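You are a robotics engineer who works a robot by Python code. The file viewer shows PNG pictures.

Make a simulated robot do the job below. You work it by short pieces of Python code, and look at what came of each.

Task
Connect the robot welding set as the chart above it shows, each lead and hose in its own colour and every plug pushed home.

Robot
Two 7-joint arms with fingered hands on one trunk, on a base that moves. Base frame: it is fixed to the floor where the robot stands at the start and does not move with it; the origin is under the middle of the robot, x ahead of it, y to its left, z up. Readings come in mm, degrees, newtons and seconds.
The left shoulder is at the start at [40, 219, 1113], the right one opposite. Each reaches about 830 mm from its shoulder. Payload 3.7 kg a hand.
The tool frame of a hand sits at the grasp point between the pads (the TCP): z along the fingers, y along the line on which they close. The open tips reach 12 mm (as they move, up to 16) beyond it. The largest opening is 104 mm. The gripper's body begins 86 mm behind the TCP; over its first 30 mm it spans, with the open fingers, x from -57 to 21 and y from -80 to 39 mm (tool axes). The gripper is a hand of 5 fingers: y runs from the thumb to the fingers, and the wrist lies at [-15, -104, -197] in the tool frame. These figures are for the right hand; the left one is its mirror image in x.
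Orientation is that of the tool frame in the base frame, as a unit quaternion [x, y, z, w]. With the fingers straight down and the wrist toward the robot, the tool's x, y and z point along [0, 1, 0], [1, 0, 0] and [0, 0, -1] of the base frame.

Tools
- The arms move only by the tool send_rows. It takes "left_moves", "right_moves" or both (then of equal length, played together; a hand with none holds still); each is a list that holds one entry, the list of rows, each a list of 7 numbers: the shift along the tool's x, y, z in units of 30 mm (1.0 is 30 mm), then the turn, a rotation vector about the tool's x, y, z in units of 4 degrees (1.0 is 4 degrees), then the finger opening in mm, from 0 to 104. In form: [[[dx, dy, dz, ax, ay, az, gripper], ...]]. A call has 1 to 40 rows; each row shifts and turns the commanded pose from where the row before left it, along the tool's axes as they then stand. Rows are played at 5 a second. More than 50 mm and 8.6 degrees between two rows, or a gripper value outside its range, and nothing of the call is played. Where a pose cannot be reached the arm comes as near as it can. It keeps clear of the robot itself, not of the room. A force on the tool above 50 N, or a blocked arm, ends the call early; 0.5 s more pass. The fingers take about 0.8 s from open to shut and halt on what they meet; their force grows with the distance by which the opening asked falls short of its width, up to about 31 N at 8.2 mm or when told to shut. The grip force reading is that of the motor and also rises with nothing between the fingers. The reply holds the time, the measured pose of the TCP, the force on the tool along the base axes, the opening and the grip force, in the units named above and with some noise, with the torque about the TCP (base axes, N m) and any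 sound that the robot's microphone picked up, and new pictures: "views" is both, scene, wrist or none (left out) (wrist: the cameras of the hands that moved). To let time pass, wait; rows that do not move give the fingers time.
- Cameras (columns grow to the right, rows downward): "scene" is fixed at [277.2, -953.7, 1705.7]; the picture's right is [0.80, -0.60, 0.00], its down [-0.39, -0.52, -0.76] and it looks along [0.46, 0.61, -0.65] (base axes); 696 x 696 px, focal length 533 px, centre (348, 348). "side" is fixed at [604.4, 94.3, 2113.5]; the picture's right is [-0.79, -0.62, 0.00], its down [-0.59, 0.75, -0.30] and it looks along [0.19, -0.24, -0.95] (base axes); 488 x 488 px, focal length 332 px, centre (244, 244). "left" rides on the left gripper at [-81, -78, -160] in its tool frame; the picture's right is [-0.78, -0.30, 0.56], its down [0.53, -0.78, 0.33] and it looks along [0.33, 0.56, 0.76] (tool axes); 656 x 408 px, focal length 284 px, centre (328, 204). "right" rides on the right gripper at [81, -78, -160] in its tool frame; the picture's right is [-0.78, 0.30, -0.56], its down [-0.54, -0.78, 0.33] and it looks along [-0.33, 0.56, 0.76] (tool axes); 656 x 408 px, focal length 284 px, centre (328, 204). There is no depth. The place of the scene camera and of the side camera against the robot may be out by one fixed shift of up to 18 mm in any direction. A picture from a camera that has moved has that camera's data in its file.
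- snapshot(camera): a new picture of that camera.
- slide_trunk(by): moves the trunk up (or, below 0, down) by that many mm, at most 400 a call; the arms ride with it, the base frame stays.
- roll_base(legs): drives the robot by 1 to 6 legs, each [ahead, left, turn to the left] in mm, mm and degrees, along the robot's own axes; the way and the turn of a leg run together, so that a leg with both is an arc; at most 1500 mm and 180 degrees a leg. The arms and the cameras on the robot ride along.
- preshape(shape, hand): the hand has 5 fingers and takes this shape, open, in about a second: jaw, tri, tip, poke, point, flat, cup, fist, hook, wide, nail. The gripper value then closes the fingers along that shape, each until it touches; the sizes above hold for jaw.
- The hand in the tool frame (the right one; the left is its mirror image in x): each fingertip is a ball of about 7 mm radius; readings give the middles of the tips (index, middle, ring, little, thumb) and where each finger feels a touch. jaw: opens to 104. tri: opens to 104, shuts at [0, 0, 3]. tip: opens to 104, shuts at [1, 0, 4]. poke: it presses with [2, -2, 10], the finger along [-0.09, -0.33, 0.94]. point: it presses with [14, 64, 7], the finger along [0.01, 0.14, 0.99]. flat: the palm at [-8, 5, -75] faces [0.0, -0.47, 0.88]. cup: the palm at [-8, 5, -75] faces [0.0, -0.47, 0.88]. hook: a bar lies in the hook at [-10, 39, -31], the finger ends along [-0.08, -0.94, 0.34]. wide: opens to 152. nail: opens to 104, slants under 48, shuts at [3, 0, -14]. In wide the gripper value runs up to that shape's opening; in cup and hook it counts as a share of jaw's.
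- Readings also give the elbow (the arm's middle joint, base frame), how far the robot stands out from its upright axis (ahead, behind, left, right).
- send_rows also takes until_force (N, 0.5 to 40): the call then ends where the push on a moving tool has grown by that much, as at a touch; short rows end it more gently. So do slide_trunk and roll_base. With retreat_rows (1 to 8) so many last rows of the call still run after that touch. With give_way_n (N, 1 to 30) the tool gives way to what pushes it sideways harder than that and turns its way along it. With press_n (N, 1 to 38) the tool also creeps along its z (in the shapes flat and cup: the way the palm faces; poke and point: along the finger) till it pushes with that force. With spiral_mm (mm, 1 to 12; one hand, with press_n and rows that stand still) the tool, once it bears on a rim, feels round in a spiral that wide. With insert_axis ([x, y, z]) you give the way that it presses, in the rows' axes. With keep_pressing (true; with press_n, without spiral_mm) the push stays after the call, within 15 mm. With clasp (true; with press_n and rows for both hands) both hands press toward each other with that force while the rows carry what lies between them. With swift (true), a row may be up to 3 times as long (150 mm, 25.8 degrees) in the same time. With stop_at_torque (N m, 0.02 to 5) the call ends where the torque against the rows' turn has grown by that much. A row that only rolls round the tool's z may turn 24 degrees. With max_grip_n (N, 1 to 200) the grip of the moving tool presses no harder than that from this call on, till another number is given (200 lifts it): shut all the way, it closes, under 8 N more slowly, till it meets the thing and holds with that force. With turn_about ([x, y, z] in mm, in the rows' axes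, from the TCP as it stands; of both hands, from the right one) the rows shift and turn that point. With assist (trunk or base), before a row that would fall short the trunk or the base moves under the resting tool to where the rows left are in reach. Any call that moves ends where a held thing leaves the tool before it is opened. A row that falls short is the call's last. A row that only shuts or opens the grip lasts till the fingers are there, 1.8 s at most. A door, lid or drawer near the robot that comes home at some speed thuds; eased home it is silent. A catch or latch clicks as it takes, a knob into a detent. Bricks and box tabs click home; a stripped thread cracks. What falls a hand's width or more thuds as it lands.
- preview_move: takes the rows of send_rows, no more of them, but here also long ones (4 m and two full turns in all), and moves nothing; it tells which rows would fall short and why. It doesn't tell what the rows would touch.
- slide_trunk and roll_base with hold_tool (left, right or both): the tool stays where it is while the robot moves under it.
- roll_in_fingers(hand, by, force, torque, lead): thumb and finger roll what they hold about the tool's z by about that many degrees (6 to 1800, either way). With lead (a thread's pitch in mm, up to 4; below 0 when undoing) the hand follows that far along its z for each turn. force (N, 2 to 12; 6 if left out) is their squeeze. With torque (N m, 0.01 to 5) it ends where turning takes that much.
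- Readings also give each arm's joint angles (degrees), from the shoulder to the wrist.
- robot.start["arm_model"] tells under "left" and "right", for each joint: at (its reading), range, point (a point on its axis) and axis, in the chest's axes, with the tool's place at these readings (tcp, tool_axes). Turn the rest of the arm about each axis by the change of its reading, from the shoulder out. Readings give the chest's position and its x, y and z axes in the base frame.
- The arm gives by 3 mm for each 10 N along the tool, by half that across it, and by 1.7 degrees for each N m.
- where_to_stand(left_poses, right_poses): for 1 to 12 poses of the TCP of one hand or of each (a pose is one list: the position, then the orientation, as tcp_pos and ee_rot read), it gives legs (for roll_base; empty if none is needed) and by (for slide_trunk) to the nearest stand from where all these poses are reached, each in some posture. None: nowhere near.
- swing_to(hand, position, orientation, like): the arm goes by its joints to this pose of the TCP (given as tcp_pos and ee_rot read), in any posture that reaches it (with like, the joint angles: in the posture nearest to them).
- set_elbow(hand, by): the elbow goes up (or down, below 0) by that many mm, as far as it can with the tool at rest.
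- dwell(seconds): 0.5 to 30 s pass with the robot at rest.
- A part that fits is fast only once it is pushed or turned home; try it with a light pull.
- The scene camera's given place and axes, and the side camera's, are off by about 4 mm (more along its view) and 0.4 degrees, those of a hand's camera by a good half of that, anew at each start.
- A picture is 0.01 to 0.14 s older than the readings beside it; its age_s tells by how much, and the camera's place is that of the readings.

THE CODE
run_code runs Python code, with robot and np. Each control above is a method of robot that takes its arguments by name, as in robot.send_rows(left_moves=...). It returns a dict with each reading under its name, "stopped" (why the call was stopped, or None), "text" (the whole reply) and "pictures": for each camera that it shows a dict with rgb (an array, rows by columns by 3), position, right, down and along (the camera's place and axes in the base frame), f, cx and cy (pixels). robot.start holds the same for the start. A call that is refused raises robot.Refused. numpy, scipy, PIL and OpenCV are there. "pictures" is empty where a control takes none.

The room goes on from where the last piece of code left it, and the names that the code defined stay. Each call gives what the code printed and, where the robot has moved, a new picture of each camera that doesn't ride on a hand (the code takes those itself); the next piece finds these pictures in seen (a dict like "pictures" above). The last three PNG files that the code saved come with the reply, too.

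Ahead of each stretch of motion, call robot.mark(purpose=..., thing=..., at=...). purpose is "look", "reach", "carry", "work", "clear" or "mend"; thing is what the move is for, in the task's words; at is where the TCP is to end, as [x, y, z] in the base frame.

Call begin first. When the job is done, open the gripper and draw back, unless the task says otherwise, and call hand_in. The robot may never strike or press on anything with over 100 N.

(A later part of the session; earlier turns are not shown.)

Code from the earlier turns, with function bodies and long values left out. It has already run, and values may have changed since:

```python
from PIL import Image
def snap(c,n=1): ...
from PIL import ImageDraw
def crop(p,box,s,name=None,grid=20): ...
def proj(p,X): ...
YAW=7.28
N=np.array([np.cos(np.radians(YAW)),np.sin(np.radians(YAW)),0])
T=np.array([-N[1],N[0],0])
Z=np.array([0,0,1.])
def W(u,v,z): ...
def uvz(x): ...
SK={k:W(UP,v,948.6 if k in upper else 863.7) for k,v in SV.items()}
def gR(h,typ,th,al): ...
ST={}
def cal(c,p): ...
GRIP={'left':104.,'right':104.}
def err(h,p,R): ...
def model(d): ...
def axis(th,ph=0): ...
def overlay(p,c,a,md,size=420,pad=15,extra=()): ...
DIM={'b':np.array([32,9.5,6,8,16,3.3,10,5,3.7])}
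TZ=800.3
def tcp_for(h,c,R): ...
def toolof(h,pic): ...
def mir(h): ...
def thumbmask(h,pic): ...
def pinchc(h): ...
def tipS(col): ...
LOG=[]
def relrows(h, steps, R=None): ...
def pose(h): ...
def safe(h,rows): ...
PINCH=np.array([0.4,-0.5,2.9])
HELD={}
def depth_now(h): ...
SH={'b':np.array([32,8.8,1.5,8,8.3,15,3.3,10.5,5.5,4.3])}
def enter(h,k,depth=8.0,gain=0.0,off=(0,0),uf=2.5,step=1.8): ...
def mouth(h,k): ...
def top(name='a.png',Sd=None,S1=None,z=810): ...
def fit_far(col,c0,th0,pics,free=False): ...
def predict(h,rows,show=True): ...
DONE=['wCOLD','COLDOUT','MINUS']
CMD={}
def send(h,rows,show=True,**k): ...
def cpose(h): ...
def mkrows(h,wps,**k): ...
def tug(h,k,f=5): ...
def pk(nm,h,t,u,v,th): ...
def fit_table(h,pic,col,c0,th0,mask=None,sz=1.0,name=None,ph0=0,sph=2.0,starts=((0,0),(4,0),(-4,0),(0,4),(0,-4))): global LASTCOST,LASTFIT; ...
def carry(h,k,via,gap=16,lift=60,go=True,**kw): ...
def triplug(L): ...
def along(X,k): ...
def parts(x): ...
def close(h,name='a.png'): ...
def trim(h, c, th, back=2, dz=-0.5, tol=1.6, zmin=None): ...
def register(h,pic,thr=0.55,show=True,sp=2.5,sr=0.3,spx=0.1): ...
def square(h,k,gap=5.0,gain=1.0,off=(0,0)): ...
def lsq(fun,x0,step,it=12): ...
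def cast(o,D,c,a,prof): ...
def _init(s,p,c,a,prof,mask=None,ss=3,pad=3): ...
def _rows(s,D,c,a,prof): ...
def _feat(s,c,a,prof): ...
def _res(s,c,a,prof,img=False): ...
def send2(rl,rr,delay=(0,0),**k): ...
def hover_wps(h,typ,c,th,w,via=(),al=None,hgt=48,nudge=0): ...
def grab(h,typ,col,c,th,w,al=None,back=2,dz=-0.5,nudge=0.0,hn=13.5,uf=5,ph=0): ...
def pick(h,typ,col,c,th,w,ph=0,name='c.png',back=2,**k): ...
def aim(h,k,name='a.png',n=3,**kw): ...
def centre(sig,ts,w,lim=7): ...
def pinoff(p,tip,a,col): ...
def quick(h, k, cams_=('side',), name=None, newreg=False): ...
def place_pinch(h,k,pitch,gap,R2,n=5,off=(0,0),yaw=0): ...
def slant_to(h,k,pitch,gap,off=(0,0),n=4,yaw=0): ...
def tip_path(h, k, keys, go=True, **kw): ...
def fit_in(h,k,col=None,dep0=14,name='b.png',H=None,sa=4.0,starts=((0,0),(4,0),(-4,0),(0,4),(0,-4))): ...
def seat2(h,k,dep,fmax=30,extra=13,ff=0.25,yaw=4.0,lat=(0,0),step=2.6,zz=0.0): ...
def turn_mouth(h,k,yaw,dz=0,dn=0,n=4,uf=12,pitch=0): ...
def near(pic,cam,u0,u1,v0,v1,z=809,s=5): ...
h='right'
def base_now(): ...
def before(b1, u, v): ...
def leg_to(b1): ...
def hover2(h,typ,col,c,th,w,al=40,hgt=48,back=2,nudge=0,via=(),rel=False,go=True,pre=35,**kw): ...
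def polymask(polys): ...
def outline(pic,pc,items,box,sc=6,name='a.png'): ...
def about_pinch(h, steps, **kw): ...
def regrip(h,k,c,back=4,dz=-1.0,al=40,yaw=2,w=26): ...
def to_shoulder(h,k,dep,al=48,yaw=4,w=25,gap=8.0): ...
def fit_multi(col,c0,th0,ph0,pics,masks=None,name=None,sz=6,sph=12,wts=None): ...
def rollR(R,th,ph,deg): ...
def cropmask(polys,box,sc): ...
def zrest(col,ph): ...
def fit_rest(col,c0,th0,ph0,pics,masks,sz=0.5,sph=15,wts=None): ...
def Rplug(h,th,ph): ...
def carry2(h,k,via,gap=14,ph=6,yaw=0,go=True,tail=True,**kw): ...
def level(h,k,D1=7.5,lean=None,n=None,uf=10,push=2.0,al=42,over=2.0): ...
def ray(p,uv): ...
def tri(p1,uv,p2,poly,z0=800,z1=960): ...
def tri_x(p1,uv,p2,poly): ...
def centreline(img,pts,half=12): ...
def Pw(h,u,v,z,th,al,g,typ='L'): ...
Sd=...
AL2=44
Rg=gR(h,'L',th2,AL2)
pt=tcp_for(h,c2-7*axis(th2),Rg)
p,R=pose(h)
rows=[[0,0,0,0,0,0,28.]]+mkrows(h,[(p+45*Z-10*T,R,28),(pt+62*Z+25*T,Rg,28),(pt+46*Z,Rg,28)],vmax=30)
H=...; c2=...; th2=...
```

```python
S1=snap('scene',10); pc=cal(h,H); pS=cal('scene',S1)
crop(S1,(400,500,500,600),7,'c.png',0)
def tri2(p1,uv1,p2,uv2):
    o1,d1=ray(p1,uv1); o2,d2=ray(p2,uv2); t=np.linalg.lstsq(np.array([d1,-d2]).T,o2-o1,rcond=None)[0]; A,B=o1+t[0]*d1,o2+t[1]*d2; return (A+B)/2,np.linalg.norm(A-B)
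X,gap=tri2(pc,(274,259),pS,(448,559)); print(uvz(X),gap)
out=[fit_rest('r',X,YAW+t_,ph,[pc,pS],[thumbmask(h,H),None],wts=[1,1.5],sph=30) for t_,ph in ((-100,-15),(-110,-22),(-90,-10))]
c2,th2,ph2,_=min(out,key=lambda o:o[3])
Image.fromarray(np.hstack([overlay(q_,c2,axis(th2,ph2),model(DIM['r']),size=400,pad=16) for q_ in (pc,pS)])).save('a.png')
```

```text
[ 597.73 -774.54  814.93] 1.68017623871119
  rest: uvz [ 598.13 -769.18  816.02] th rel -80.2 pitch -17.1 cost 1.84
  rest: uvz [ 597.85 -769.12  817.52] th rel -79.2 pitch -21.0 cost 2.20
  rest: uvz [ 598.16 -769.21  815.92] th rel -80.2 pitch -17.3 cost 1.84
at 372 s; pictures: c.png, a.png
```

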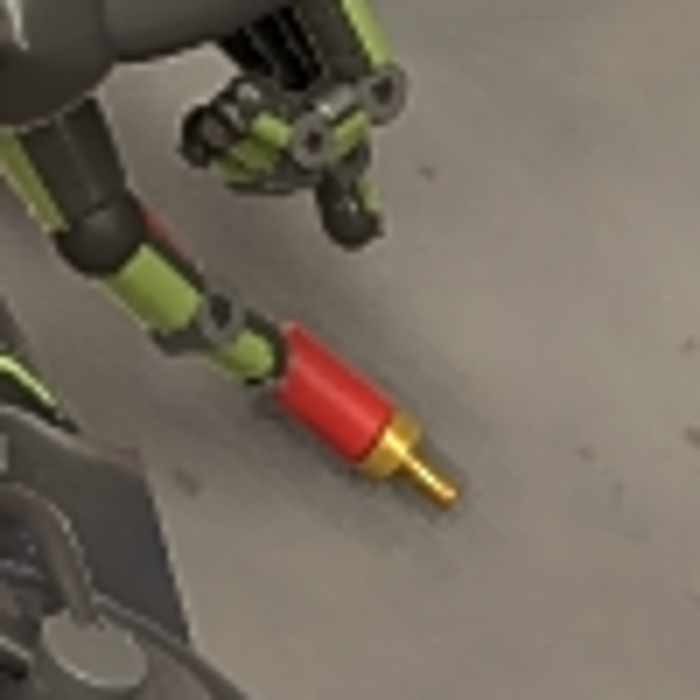

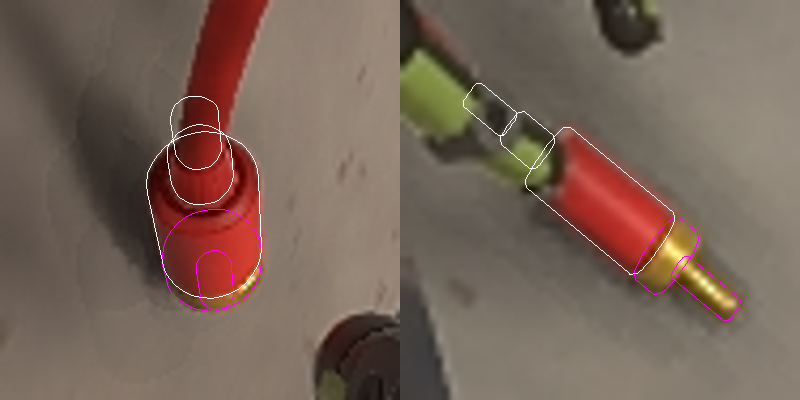

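```python
def pick2(h,typ,col,c,th,ph,w,aleff=46,back=8,dz=-1.0,uf=6,masks=None,nudge=0,hn=13.5,check=True):
    a=axis(th,ph); Rg=gR(h,typ,th,aleff+ph); tgt=c-back*a+dz*Z; tgt[2]=max(tgt[2],TZ+8.7); pt=tcp_for(h,tgt,Rg); y=Rg[:,1]
    p,R=pose(h); hgt=p[2]-pt[2]; CMD[h]=None
    wps=[(pt+max(hn+6,0.5*hgt)*Z+nudge*y,Rg,w)]
    if nudge: wps+=[(pt+hn*Z+nudge*y,Rg,w),(pt+0.65*hn*Z+0.2*nudge*y,Rg,w),(pt+0.3*hn*Z,Rg,w)]
    rows=mkrows(h,wps+[(pt,Rg,w)],vmax=5,wmax=5,ease=1,blend=0.25)
    if not safe(h,rows): return None
    r=send(h,rows,until_force=uf); err(h,pt,Rg)
    H=snap(h,4); LOG.append(('open '+col,H,dict(ST))); p,R=toolof(h,H); pc=cal(h,H)
    c_,th_,ph_,cost=fit_rest(col,c,th,ph,[pc],[thumbmask(h,H)],sph=40) if ph<-3 else (*fit_table(h,H,col,c,th,mask=thumbmask(h,H),sz=1,sph=4,starts=((0,0),(3,0),(-3,0))),ph,None)
    if cost is None: cost=LASTCOST
    if cost<1.3 and np.linalg.norm(c_-c)<10: c,th,ph=c_,th_,ph_
    a=axis(th,ph); e=c-back*a+dz*Z-(p+R@(PINCH*mir(h))); up=np.cross(a,axis(th+90)); print('  off: along %.1f side %.1f up %.1f'%(e@a,e@y,e@up))
    cT=R.T@(c-p); cT[1]=0; HELD[h]=dict(col=col,typ=typ,cT=cT,cT0=cT,aT=R.T@a,al=aleff)
    q=proj(pc,c).astype(int); b=np.array((q[0]-45,q[1]-50,q[0]+45,q[1]+50)); outline(H,pc,[(c,a,SH[col])],b,5,'a.png')
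    return e@a,e@y,e@up,c,a
res=pick2(h,'L','r',c2,th2,ph2,28,aleff=47,back=8,dz=-1.2)
if res and abs(res[0])<4 and abs(res[1])<4 and -1.3<res[2]<2: ok=close(h,'c.png')
```

```text
t 374.7 stopped: None
  right uvz [ 596.82 -760.66  821.3 ] F [1.53 0.91 0.1 ] w 28.0 g 0.1 q [87.6, 83.7, -122.0, 126.3, 14.4, -58.7, 55.4] elb [ 293. -875. 1140.]
  | right joints allow a turn about the tool's z of: [110.0, -230.0]
  err uvz [-0.66 -0.47 -0.89] rot [-0.06 -0.19  0.28]
  rest: uvz [ 595.99 -768.15  814.94] th rel -80.8 pitch -16.3 cost 0.83
  off: along -1.7 side -1.2 up -0.7
  closed w 7.9 g 31.1 F [-0.7, 0.0, 0.9] touch [[0.6, 6.3, 3.5], None, None, None, [0.1, -9.5, 1.9]] tips [[0.8, 10.2, 4.5], [0.1, -13.9, 0.8]]
  held: yaw -79.1 pitch -16.9 cost 1.06 | tool c [-5.93 -1.62  8.37] a [-0.685, 0.013, 0.728] pinch s=-8.5 off [ 0.53 -0.12  0.5 ]
  hold ok: True
at 376 s; pictures: scene, side, a.png, c.png
```

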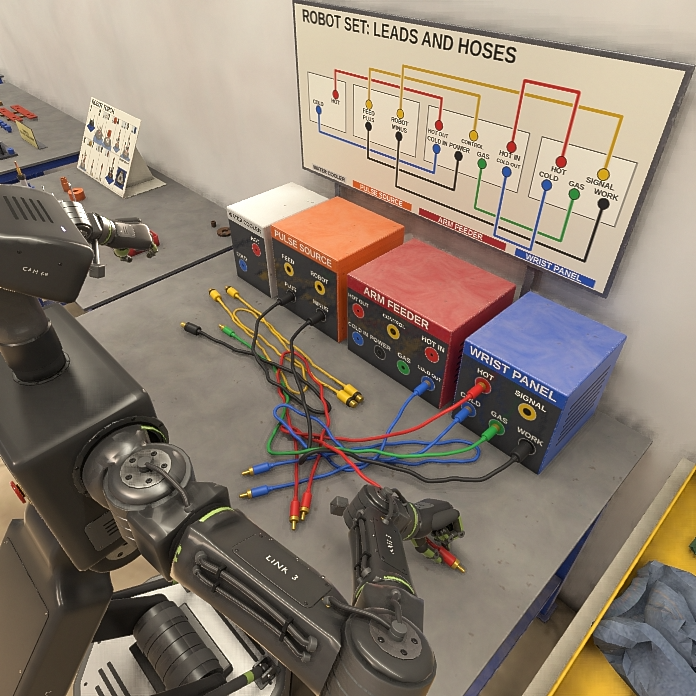

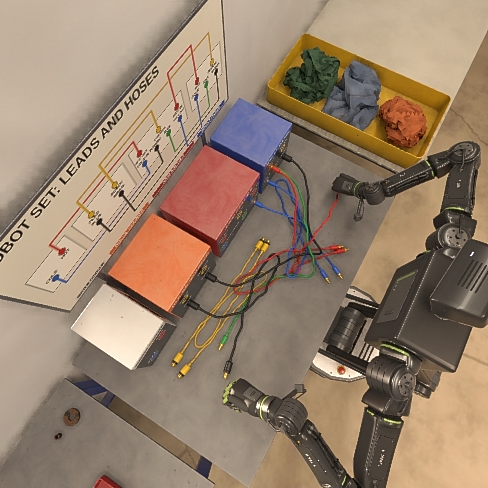

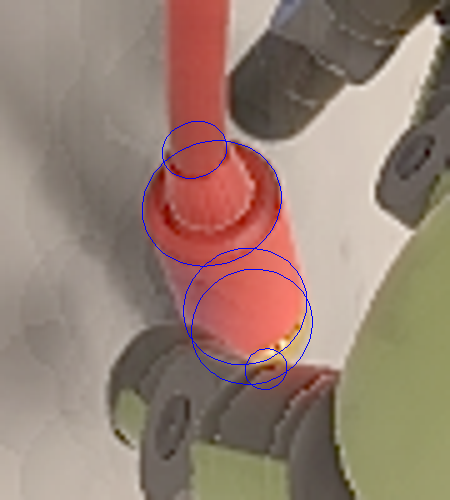

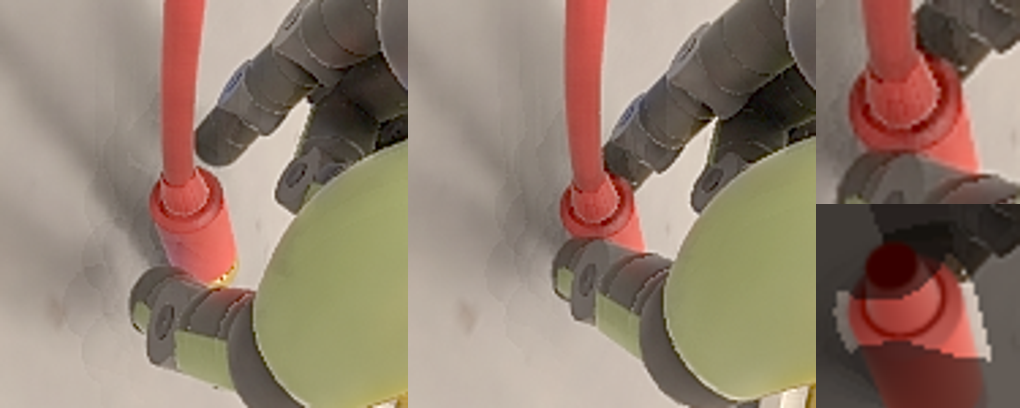

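```python
k='HOTIN'
r=carry2(h,k,[(610,-755,880,-75,-5),(685,-680,985,-45,8),(765,-535,995,-10,6),(785,-502,958,0,2)],ph=0,vmax=38)
if r and not r['stopped']:
    e=quick(h,k,name='b.png',newreg=True); print(np.array(ST[h+'_fingertips'])[[0,4]])
```

```text
predicted q [ 118.   38. -145.   96.   56.    5.   -7.] e 0.0 elbow [ 476. -742. 1260.] lowest 1140
  rows 19
t 381.1 stopped: None
  right uvz [ 808.06 -498.41  949.1 ] F [ 0.35 -0.45 -0.2 ] w 8.0 g 31.0 q [119.8, 36.4, -146.8, 96.4, 64.8, 6.5, -13.4] elb [ 474. -738. 1270.]
  | right_touch: [[1.4, 7.4, 4.2], -, -, -, [0.9, -9.9, 2.3]]
  | right joints allow a turn about the tool's z of: [0.0, 0.0]
  err uvz [-0.74  1.24  0.22] rot [ 0.34  0.1  -0.02]
  reg ['ROBOT', 'HOTOUT', 'POWER', 'fGAS'] [-1.63  0.84 -0.8 ] [0.06 0.07 0.04] sd [0.6 0.3 0.5] rms 0.03
  tip-socket [-13.36  -1.07  -0.48] yaw -0.2 pitch -2.3 cost 1.34 alpha 49 aT [-0.66  0.01  0.75] pin res [(-0.1, 39)]
[[  0.8  10.2   4.5]
 [  0.1 -13.9   0.8]]
at 381 s; pictures: scene, side, b.png
```

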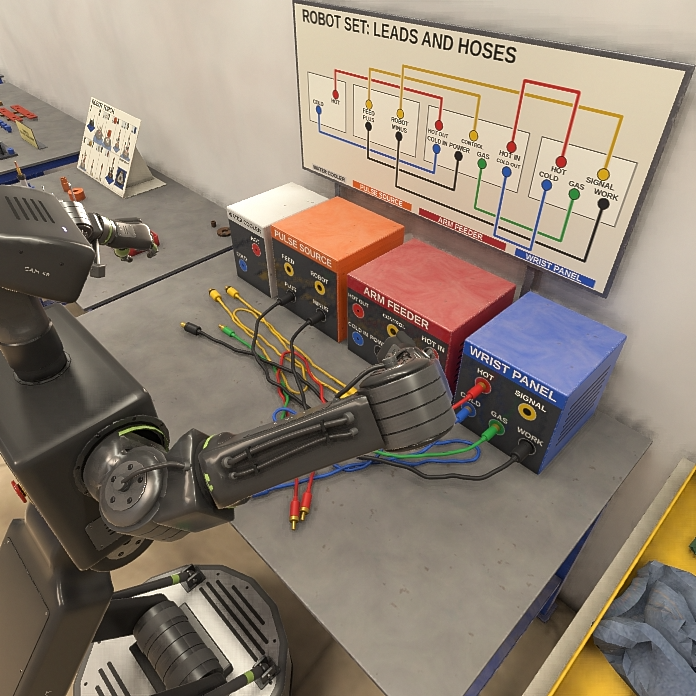

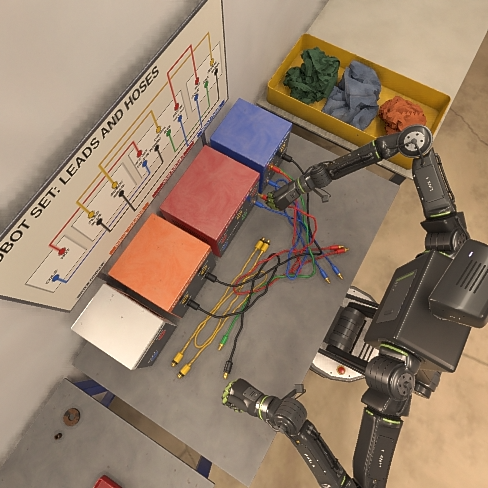

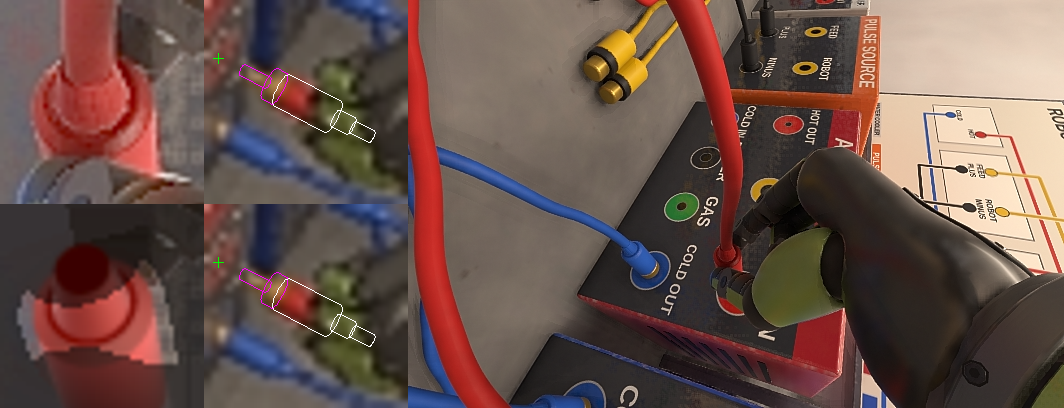

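```python
r=square(h,k,gap=4.5); e=quick(h,k,name='b.png',newreg=True)
if np.hypot(e[1],e[2])<3:
    r,dep=enter(h,k,depth=8); mouth(h,k)
    x,c,a=fit_in(h,k,dep0=dep,name='a.png',starts=((0,0),))
```

```text
reg ['ROBOT', 'HOTOUT', 'POWER', 'fGAS'] [-0.29  0.36  0.66] [0.08 0.09 0.03] sd [0.5 0.3 0.4] rms 0.01
  tip-socket [-3.84 -2.05 -0.96] yaw -1.4 pitch -1.2 cost 1.26 alpha 50 aT [-0.64 -0.01  0.77] pin res [(0.0, 28)]
t 384.5 stopped: stopped in row 8 (right hand): the force on the tool changed by as much as was asked; the commanded pose now lies on the row's line, as far along as the tool got
  right uvz [ 823.25 -498.64  947.4 ] F [-0.37 -0.56  0.2 ] w 7.9 g 31.0 q [116.1, 37.0, -142.8, 93.6, 63.8, 5.5, -15.8] elb [ 482. -742. 1252.]
  | right_touch: [[1.3, 7.8, 3.7], -, -, -, [0.8, -9.9, 1.9]]
  | right joints allow a turn about the tool's z of: [0.0, 0.0]
  | stopped in row 8 (right hand): the force on the tool changed by as much as was asked; the commanded pose now lies on the row's line, as far along as the tool got
  depth/offset by hand pose [ 2.27  0.18 -2.53]
  F [-0.37 -0.56  0.2 ] moment about mouth [0.02, -0.003, 0.049] tips [[0.8, 10.2, 4.5], [1.0, -13.7, 1.7]]
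  in socket: depth 1.3 yaw -2.4 pitch 0.4 dv -0.2 dz -0.4 cost 1.39 pinch-centre [-7.93  0.52 -1.19]
at 385 s; pictures: scene, side, b.png, a.png
```

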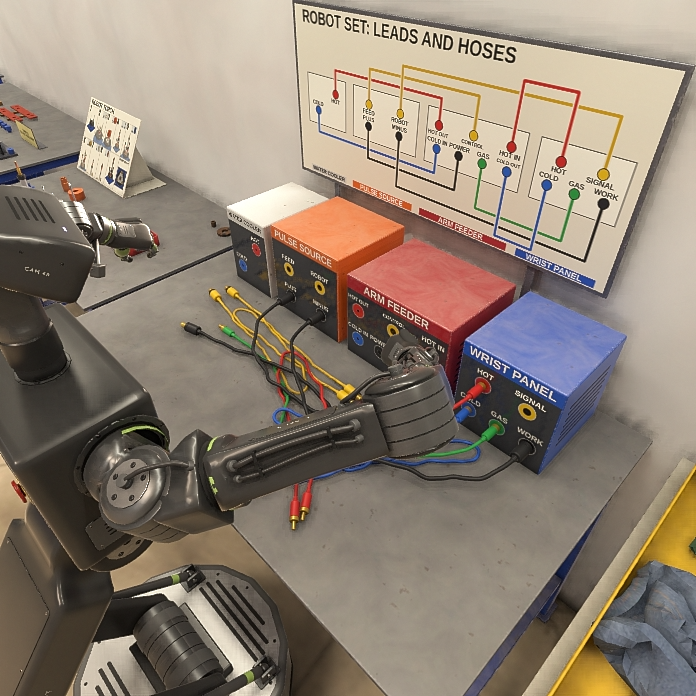

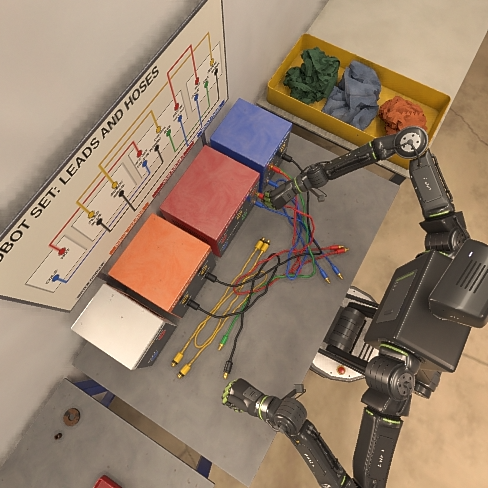

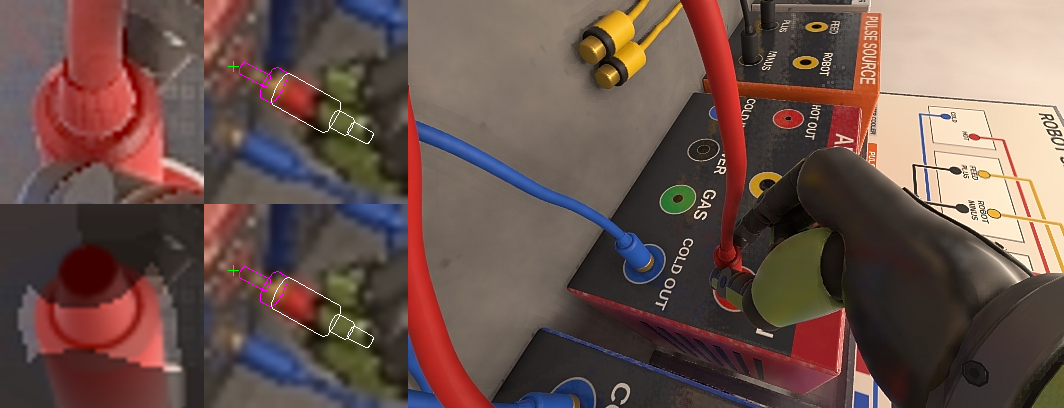

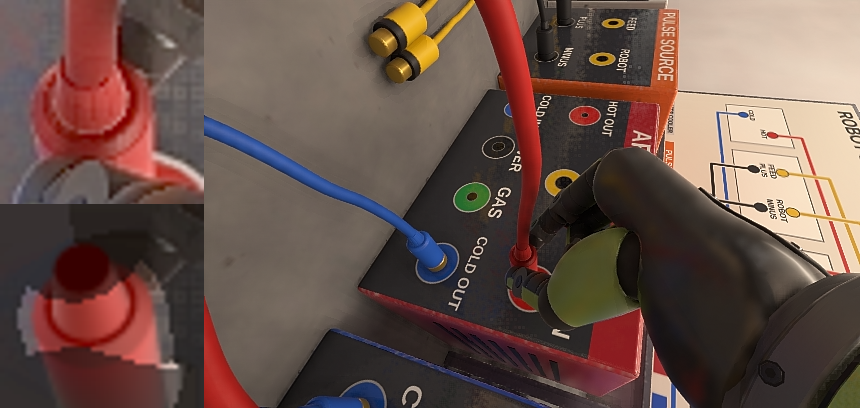

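```python
r=send(h,relrows(h,[1.3*Z,0.9*Z+0.8*N]+[1.6*N]*4),until_force=3.5); dep=depth_now(h); mouth(h,k)
x,c,a=fit_in(h,k,dep0=dep,name='a.png',starts=((0,0),))
```

```text
t 385.9 stopped: stopped in row 4 (right hand): the force on the tool changed by as much as was asked; the commanded pose now lies on the row's line, as far along as the tool got
  right uvz [ 824.47 -496.98  950.5 ] F [-2.51 -0.69 -1.  ] w 7.9 g 31.1 q [116.9, 36.6, -143.8, 93.5, 63.8, 6.1, -15.0] elb [ 483. -742. 1256.]
  | right_touch: [[1.0, 6.7, 4.5], -, -, -, [2.6, -10.1, 2.2]]
  | right joints allow a turn about the tool's z of: [0.0, 0.0]
  | stopped in row 4 (right hand): the force on the tool changed by as much as was asked; the commanded pose now lies on the row's line, as far along as the tool got
  depth/offset by hand pose [ 1.98 -0.85  0.96]
  F [-2.51 -0.69 -1.  ] moment about mouth [-0.029, -0.045, 0.062] tips [[0.8, 10.2, 4.5], [2.4, -14.2, 2.6]]
  in socket: depth 2.4 yaw -2.0 pitch -1.8 dv 0.5 dz 0.2 cost 1.26 pinch-centre [-8.85 -0.67 -0.87]
at 386 s; pictures: scene, side, a.png
```

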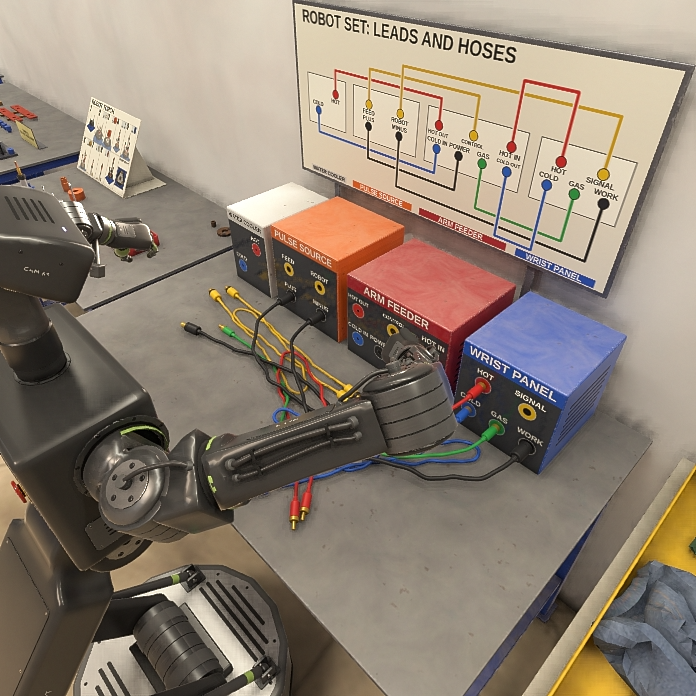

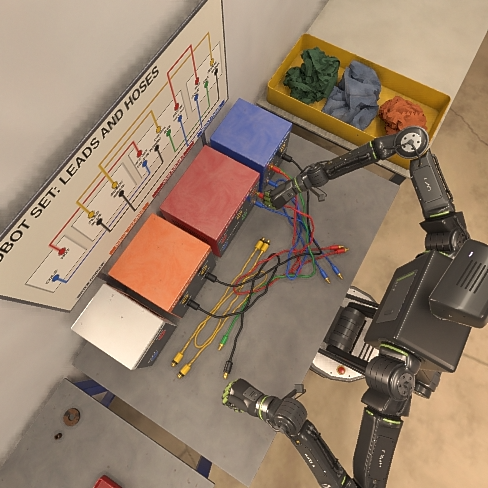

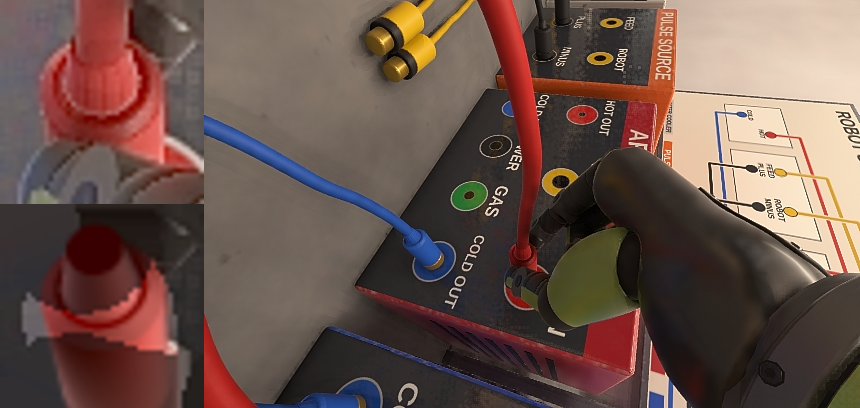

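```python
e=quick(h,k,name='b.png',newreg=True)
H=snap(h,10); pc=cal(h,H); d=HELD[h]; p,R=toolof(h,H)
b=np.array((285,235,365,325)); im=outline(H,pc,[(p+R@d['cT0'],d['aW'],SH['r'])],b,8,None); dd=ImageDraw.Draw(im)
t=np.linspace(0,2*np.pi,60)
for rr in (3.8,19):
    uv=(proj(pc,d['reg'](SK[k])+rr*(np.cos(t)[:,None]*T+np.sin(t)[:,None]*Z))-b[:2])*8; dd.line([tuple(q) for q in uv],fill=(0,255,0))
Image.fromarray(np.hstack([np.array(outline(H,pc,[],b,8,None)),np.array(im)])).save('a.png')
Sd=snap('side',20); q=cal('side',Sd); c=proj(q,SK[k]-15*N); crop(Sd,(int(c[0])-15,int(c[1])-15,int(c[0])+15,int(c[1])+15),20,'d.png',0)
```

```text
reg ['ROBOT', 'HOTOUT', 'POWER', 'fGAS'] [-1.25  0.09 -0.03] [0.04 0.08 0.04] sd [0.5 0.3 0.4] rms 0.02
  tip-socket [ 2.17 -1.33  1.58] yaw -2.5 pitch -1.0 cost 1.42 alpha 50 aT [-0.64 -0.03  0.77] pin res []
at 386 s; pictures: b.png, a.png, d.png
```

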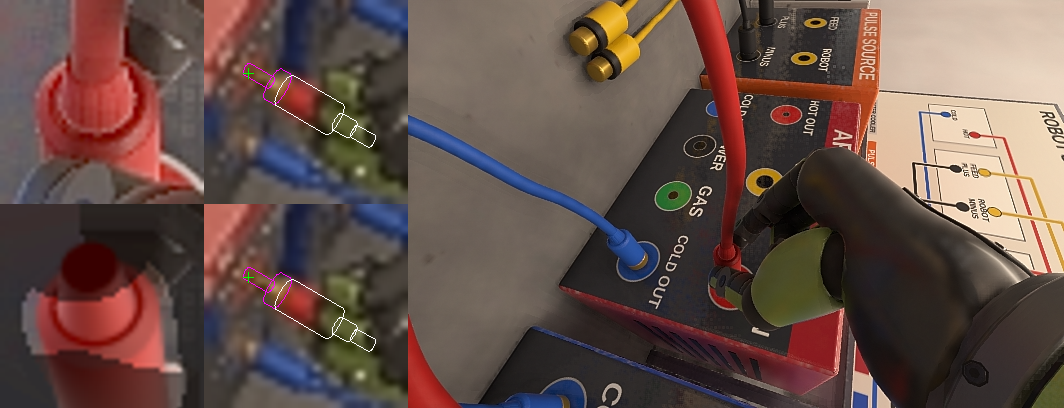

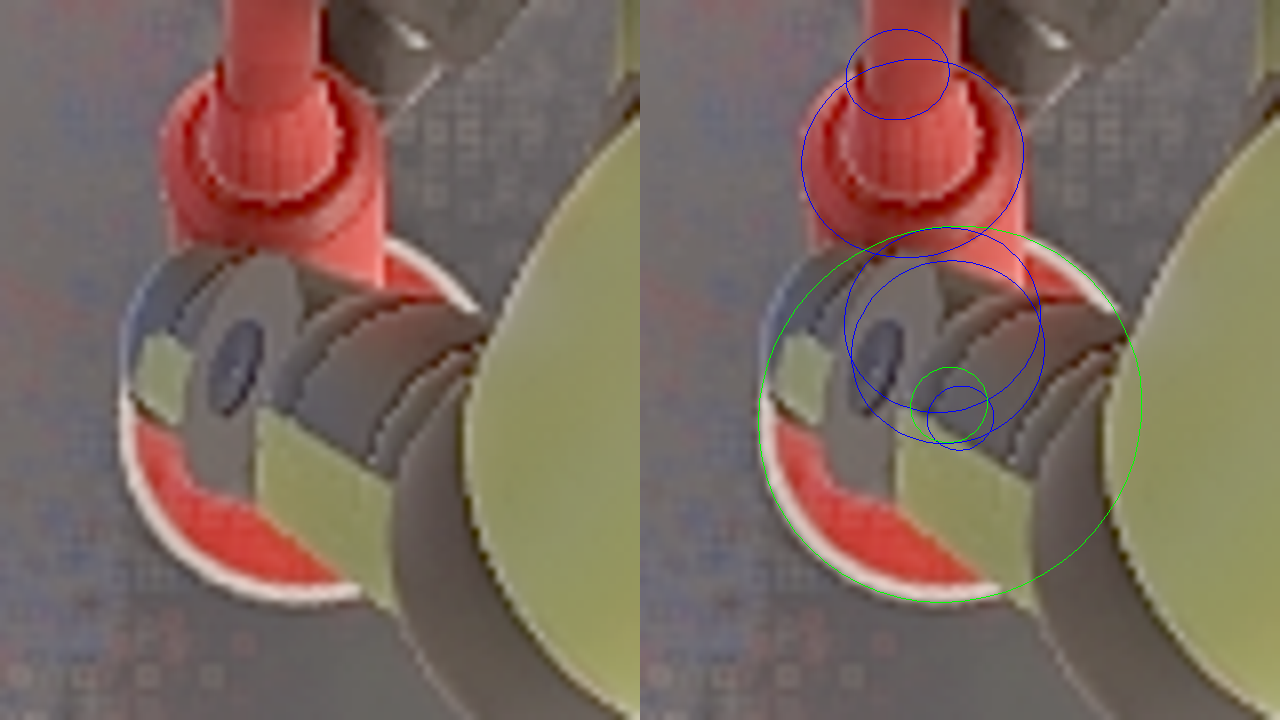

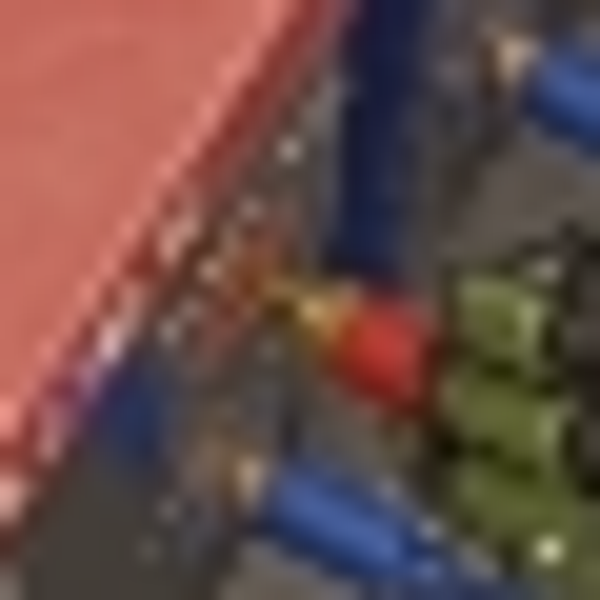

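```python
r=about_pinch(h,[(-3,0,0,0,0),(-4,0.3,-0.3,0.5,2),(-4,0.5,-0.6,1,4)])
def edgeview(h,k,name='a.png',box=None):
    H=snap(h,10); pc=cal(h,H); d=HELD[h]; p,R=toolof(h,H); reg=register(h,H,show=False); S_=reg(SK[k])
    q=proj(pc,p+R@pinchc(h)).astype(int); b=np.array((q[0]-42,q[1]-35,q[0]+42,q[1]+55)) if box is None else box
    c=p+R@d['cT0']; a=R@d['aT']
    im=outline(H,pc,[(c,a,SH[d['col']])],b,7,None); dd=ImageDraw.Draw(im); t=np.linspace(0,2*np.pi,60)
    uv=(proj(pc,S_+3.8*(np.cos(t)[:,None]*T+np.sin(t)[:,None]*Z))-b[:2])*7; dd.line([tuple(q) for q in uv],fill=(0,255,0))
    im0=outline(H,pc,[],b,7,None); dd=ImageDraw.Draw(im0); uv=(proj(pc,np.array([S_,c-25*a]))-b[:2])*7; dd.line([tuple(q) for q in uv],fill=(0,255,0))
    Image.fromarray(np.hstack([np.array(im0),np.array(im)])).save(name); return H
e=quick(h,k,name='b.png',newreg=True); H=edgeview(h,k)
```

```text
t 386.9 stopped: None
  right uvz [ 820.51 -496.38  950.2 ] F [-0.15 -1.19 -0.7 ] w 7.9 g 31.0 q [109.5, 43.8, -131.8, 96.1, 60.2, -0.1, -22.7] elb [ 470. -771. 1220.]
  | right_touch: [[0.9, 6.4, 3.5], -, -, -, [0.2, -9.5, 2.3]]
  | right joints allow a turn about the tool's z of: [0.0, -10.0]
  reg ['ROBOT', 'HOTOUT', 'COLDIN', 'POWER', 'fGAS'] [-0.88  0.52  0.94] [ 0.01 -0.01  0.14] sd [0.5 0.3 0.4] rms 0.03
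  tip-socket [-1.49 -0.18  3.07] yaw -2.1 pitch 1.6 cost 1.31 alpha 51 aT [-0.63 -0.05  0.78] pin res [(-0.0, 28)]
at 387 s; pictures: scene, side, b.png, a.png
```

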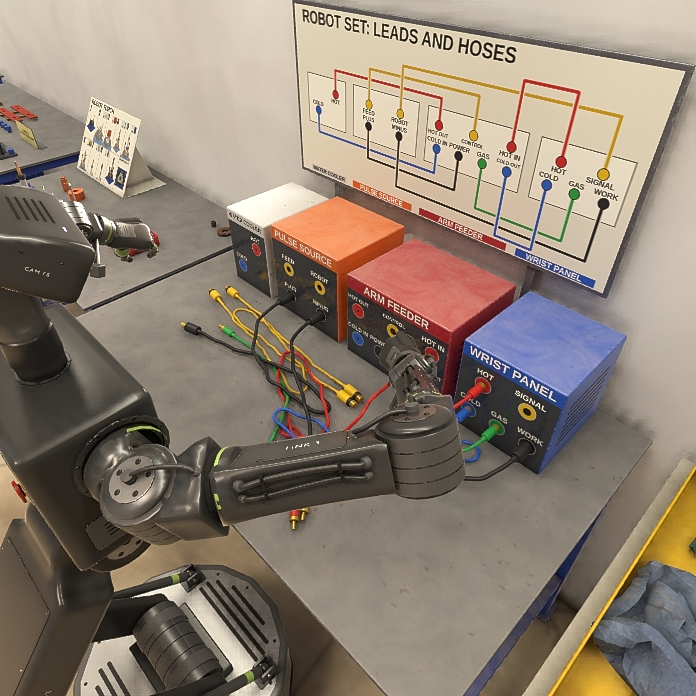

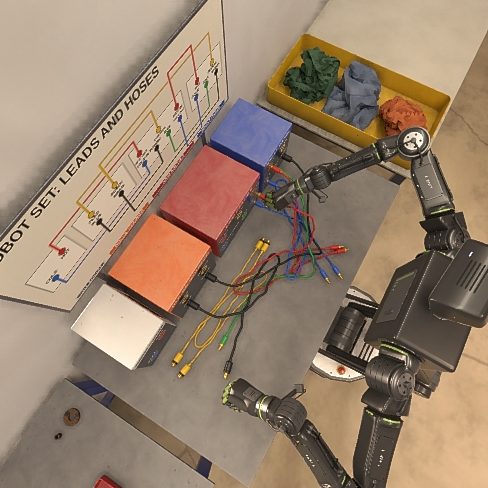

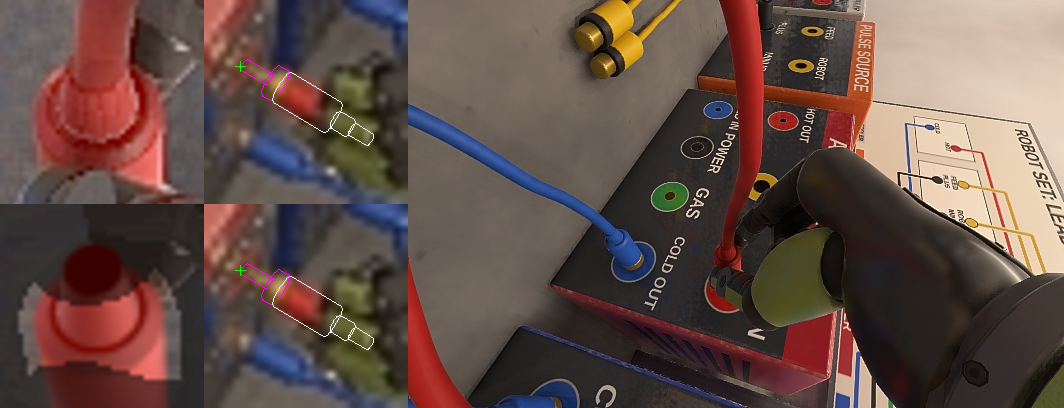

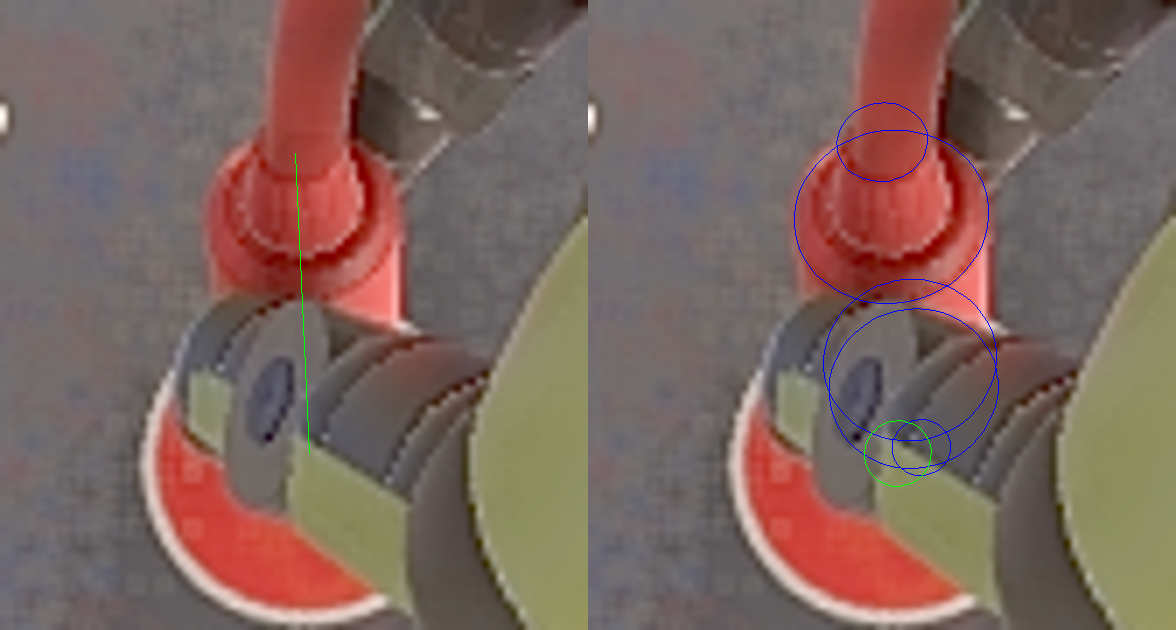

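```python
S1=snap('scene',15); pS=cal('scene',S1); d=HELD[h]; p,R=pose(h)
q=proj(pS,SK[k]).astype(int); b=np.array((q[0]-25,q[1]-18,q[0]+15,q[1]+22))
c=p+R@d['cT']-(d['reg'](SK[k])-SK[k])
Image.fromarray(np.hstack([np.array(outline(S1,pS,[],b,14,None)),np.array(outline(S1,pS,[(c,d['aW'],SH['r'])],b,14,None))])).save('a.png')
```

```text
at 387 s; pictures: a.png
```

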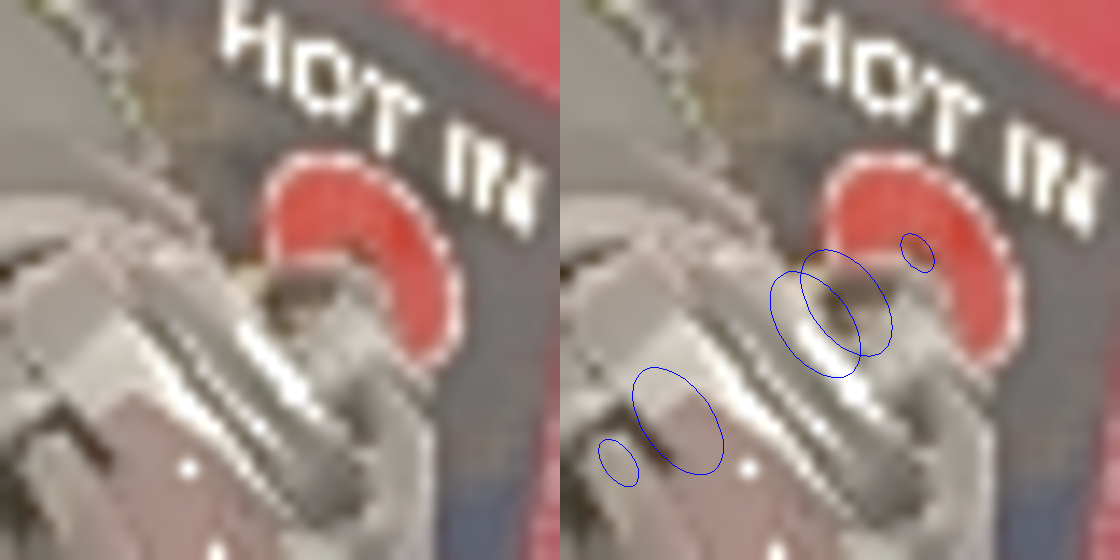

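```python
p0,R0=pose(h)
r=send(h,relrows(h,[0.7*T-0.5*Z+0.8*N]+[1.5*N]*7),until_force=3.0); print('moved',uvz(pose(h)[0]-p0)); mouth(h,k)
x,c,a=fit_in(h,k,dep0=6,name='a.png',starts=((0,0),))
```

```text
t 389.1 stopped: stopped in row 8 (right hand): the force on the tool changed by as much as was asked; the commanded pose now lies on the row's line, as far along as the tool got
  right uvz [ 828.73 -496.01  949.1 ] F [-0.56 -0.43 -0.7 ] w 7.9 g 31.0 q [110.3, 41.7, -134.1, 93.9, 60.8, 2.1, -21.5] elb [ 477. -762. 1224.]
  | right_touch: [[0.8, 7.0, 4.0], -, -, -, [1.7, -9.7, 2.6]]
  | right joints allow a turn about the tool's z of: [0.0, -10.0]
  | stopped in row 8 (right hand): the force on the tool changed by as much as was asked; the commanded pose now lies on the row's line, as far along as the tool got
moved [ 8.19 -0.58 -1.74]
  F [-0.56 -0.43 -0.7 ] moment about mouth [-0.034, -0.048, 0.031] tips [[0.8, 10.2, 4.5], [0.6, -14.0, 2.4]]
  in socket: depth 4.8 yaw -2.2 pitch -0.8 dv 0.5 dz 0.2 cost 1.10 pinch-centre [-6.39  0.71 -0.77]
at 389 s; pictures: scene, side, a.png
```

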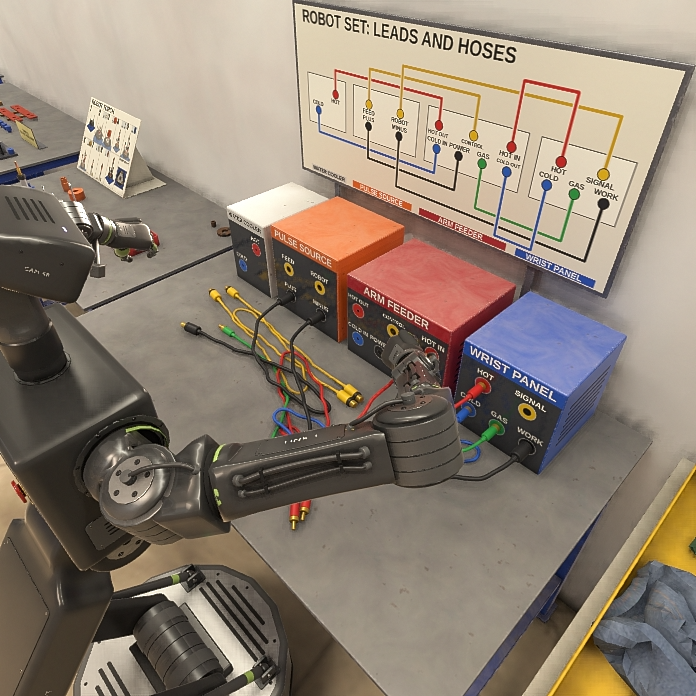

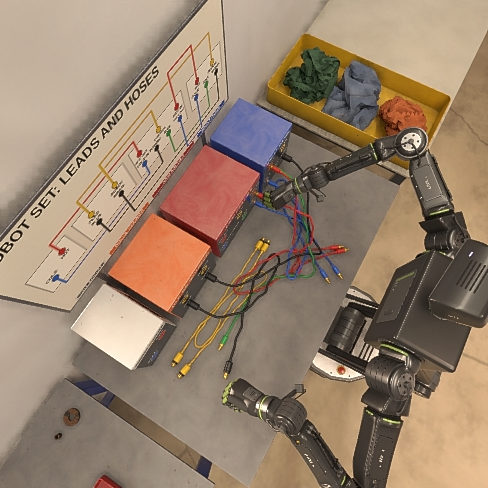

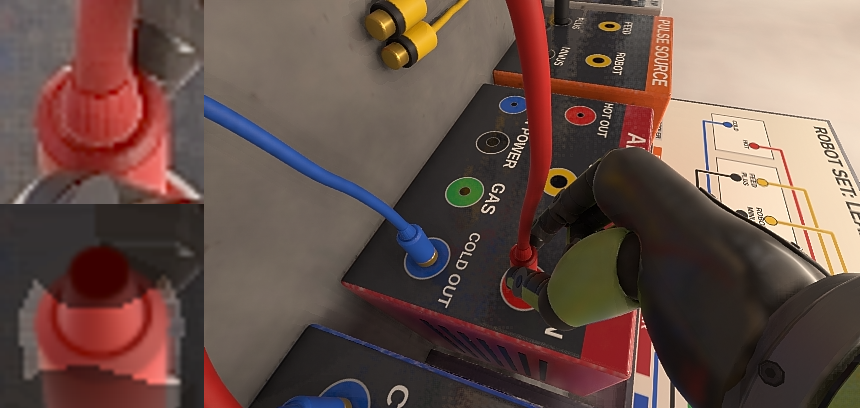

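```python
p,R=pose(h); d=HELD[h]; d.update(cT=R.T@(c-p),aT=R.T@a,cT0=R.T@(c-p)); d['tipT']=d['cT']+tipS('r')*d['aT']; d['S']=SK[k]
print('pinch',uvz(p+R@pinchc(h)-SK[k]))
r,ok=seat2(h,k,6.5,fmax=32,lat=(-1.8,0.3),yaw=4,ff=0.15,zz=0.3,extra=13)
print('snap',ok)
if ok: r,dep=tug(h,k)
x,c,a=fit_in(h,k,dep0=14,starts=((0,0),))
```

```text
pinch [-41.54   2.31  -0.25]
t 391.3 stopped: None
  right uvz [ 840.42 -498.41  949.4 ] F [-17.82  -1.35  -1.1 ] w 7.9 g 31.2 q [113.8, 35.1, -144.3, 86.7, 52.6, 14.3, -8.7] elb [ 493. -733. 1247.]
  | right_touch: [[0.6, 6.3, 3.6], -, -, -, [2.2, -10.0, 2.3]]
  | right joints allow a turn about the tool's z of: [10.0, -230.0]
  | heard: snap
  depth/offset by hand pose [18.15  1.92  0.75]
  F [-17.82  -1.35  -1.1 ] moment about mouth [-0.062, -0.032, 0.057] tips [[0.8, 10.2, 4.5], [3.4, -14.3, 1.6]]
snap True
  pull L 13.0 F [ 5.66 -2.24 -0.7 ] None []
  depth/offset by hand pose [15.74  1.32 -0.2 ]
  in socket: depth 14.1 yaw 0.8 pitch 0.4 dv -0.0 dz 0.8 cost 1.28 pinch-centre [-4.45  1.14 -1.61]
at 393 s; pictures: scene, side, b.png
```

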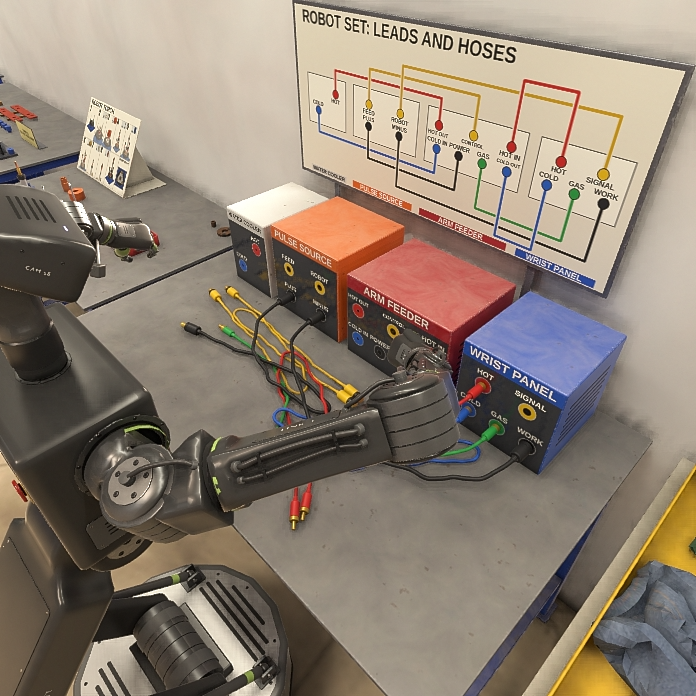

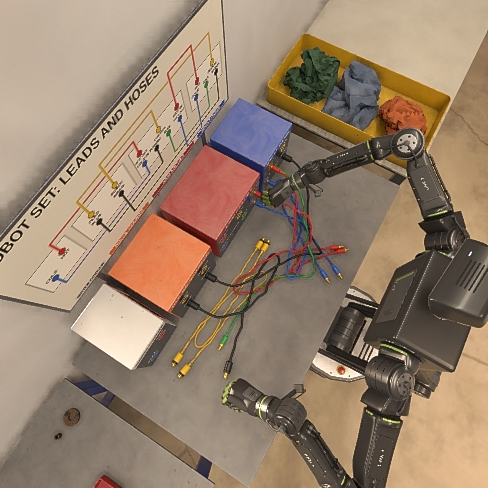

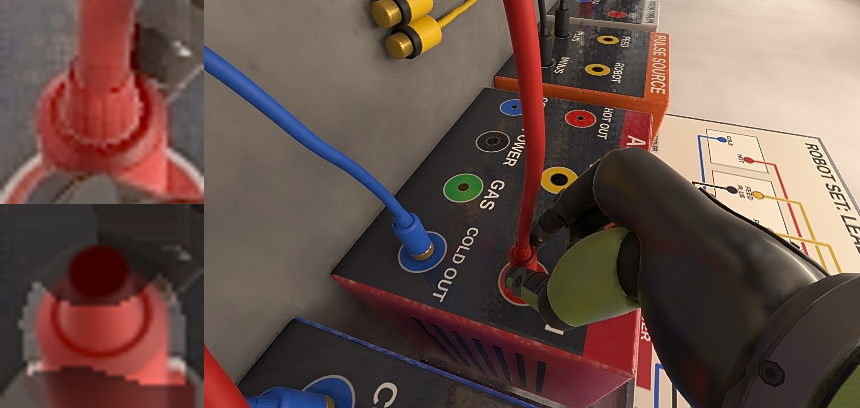

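```python
DONE.append('HOTIN')
Sd,S1=top('top.png'); crop(Sd,(215,140,365,330),6,'d.png',0)
pics=[cal('side',Sd)]
H=snap(h,8); pc=cal(h,H)
for nm,(c_,t_) in (('yB1',(W(765,-368,812.3),YAW-91)),('yB2',(W(741,-366,812.3),YAW-88))):
    globals()[nm]=fit_far('y',c_,t_,pics)
```

```text
far: c [ 803.32 -265.19  813.42] uv [ 763.24 -364.84  813.42] th -86.3 cost 1.94
  far: c [ 781.76 -270.4   813.69] uv [ 741.19 -367.28  813.69] th -83.0 cost 1.93
at 393 s; pictures: top.png, d.png
```

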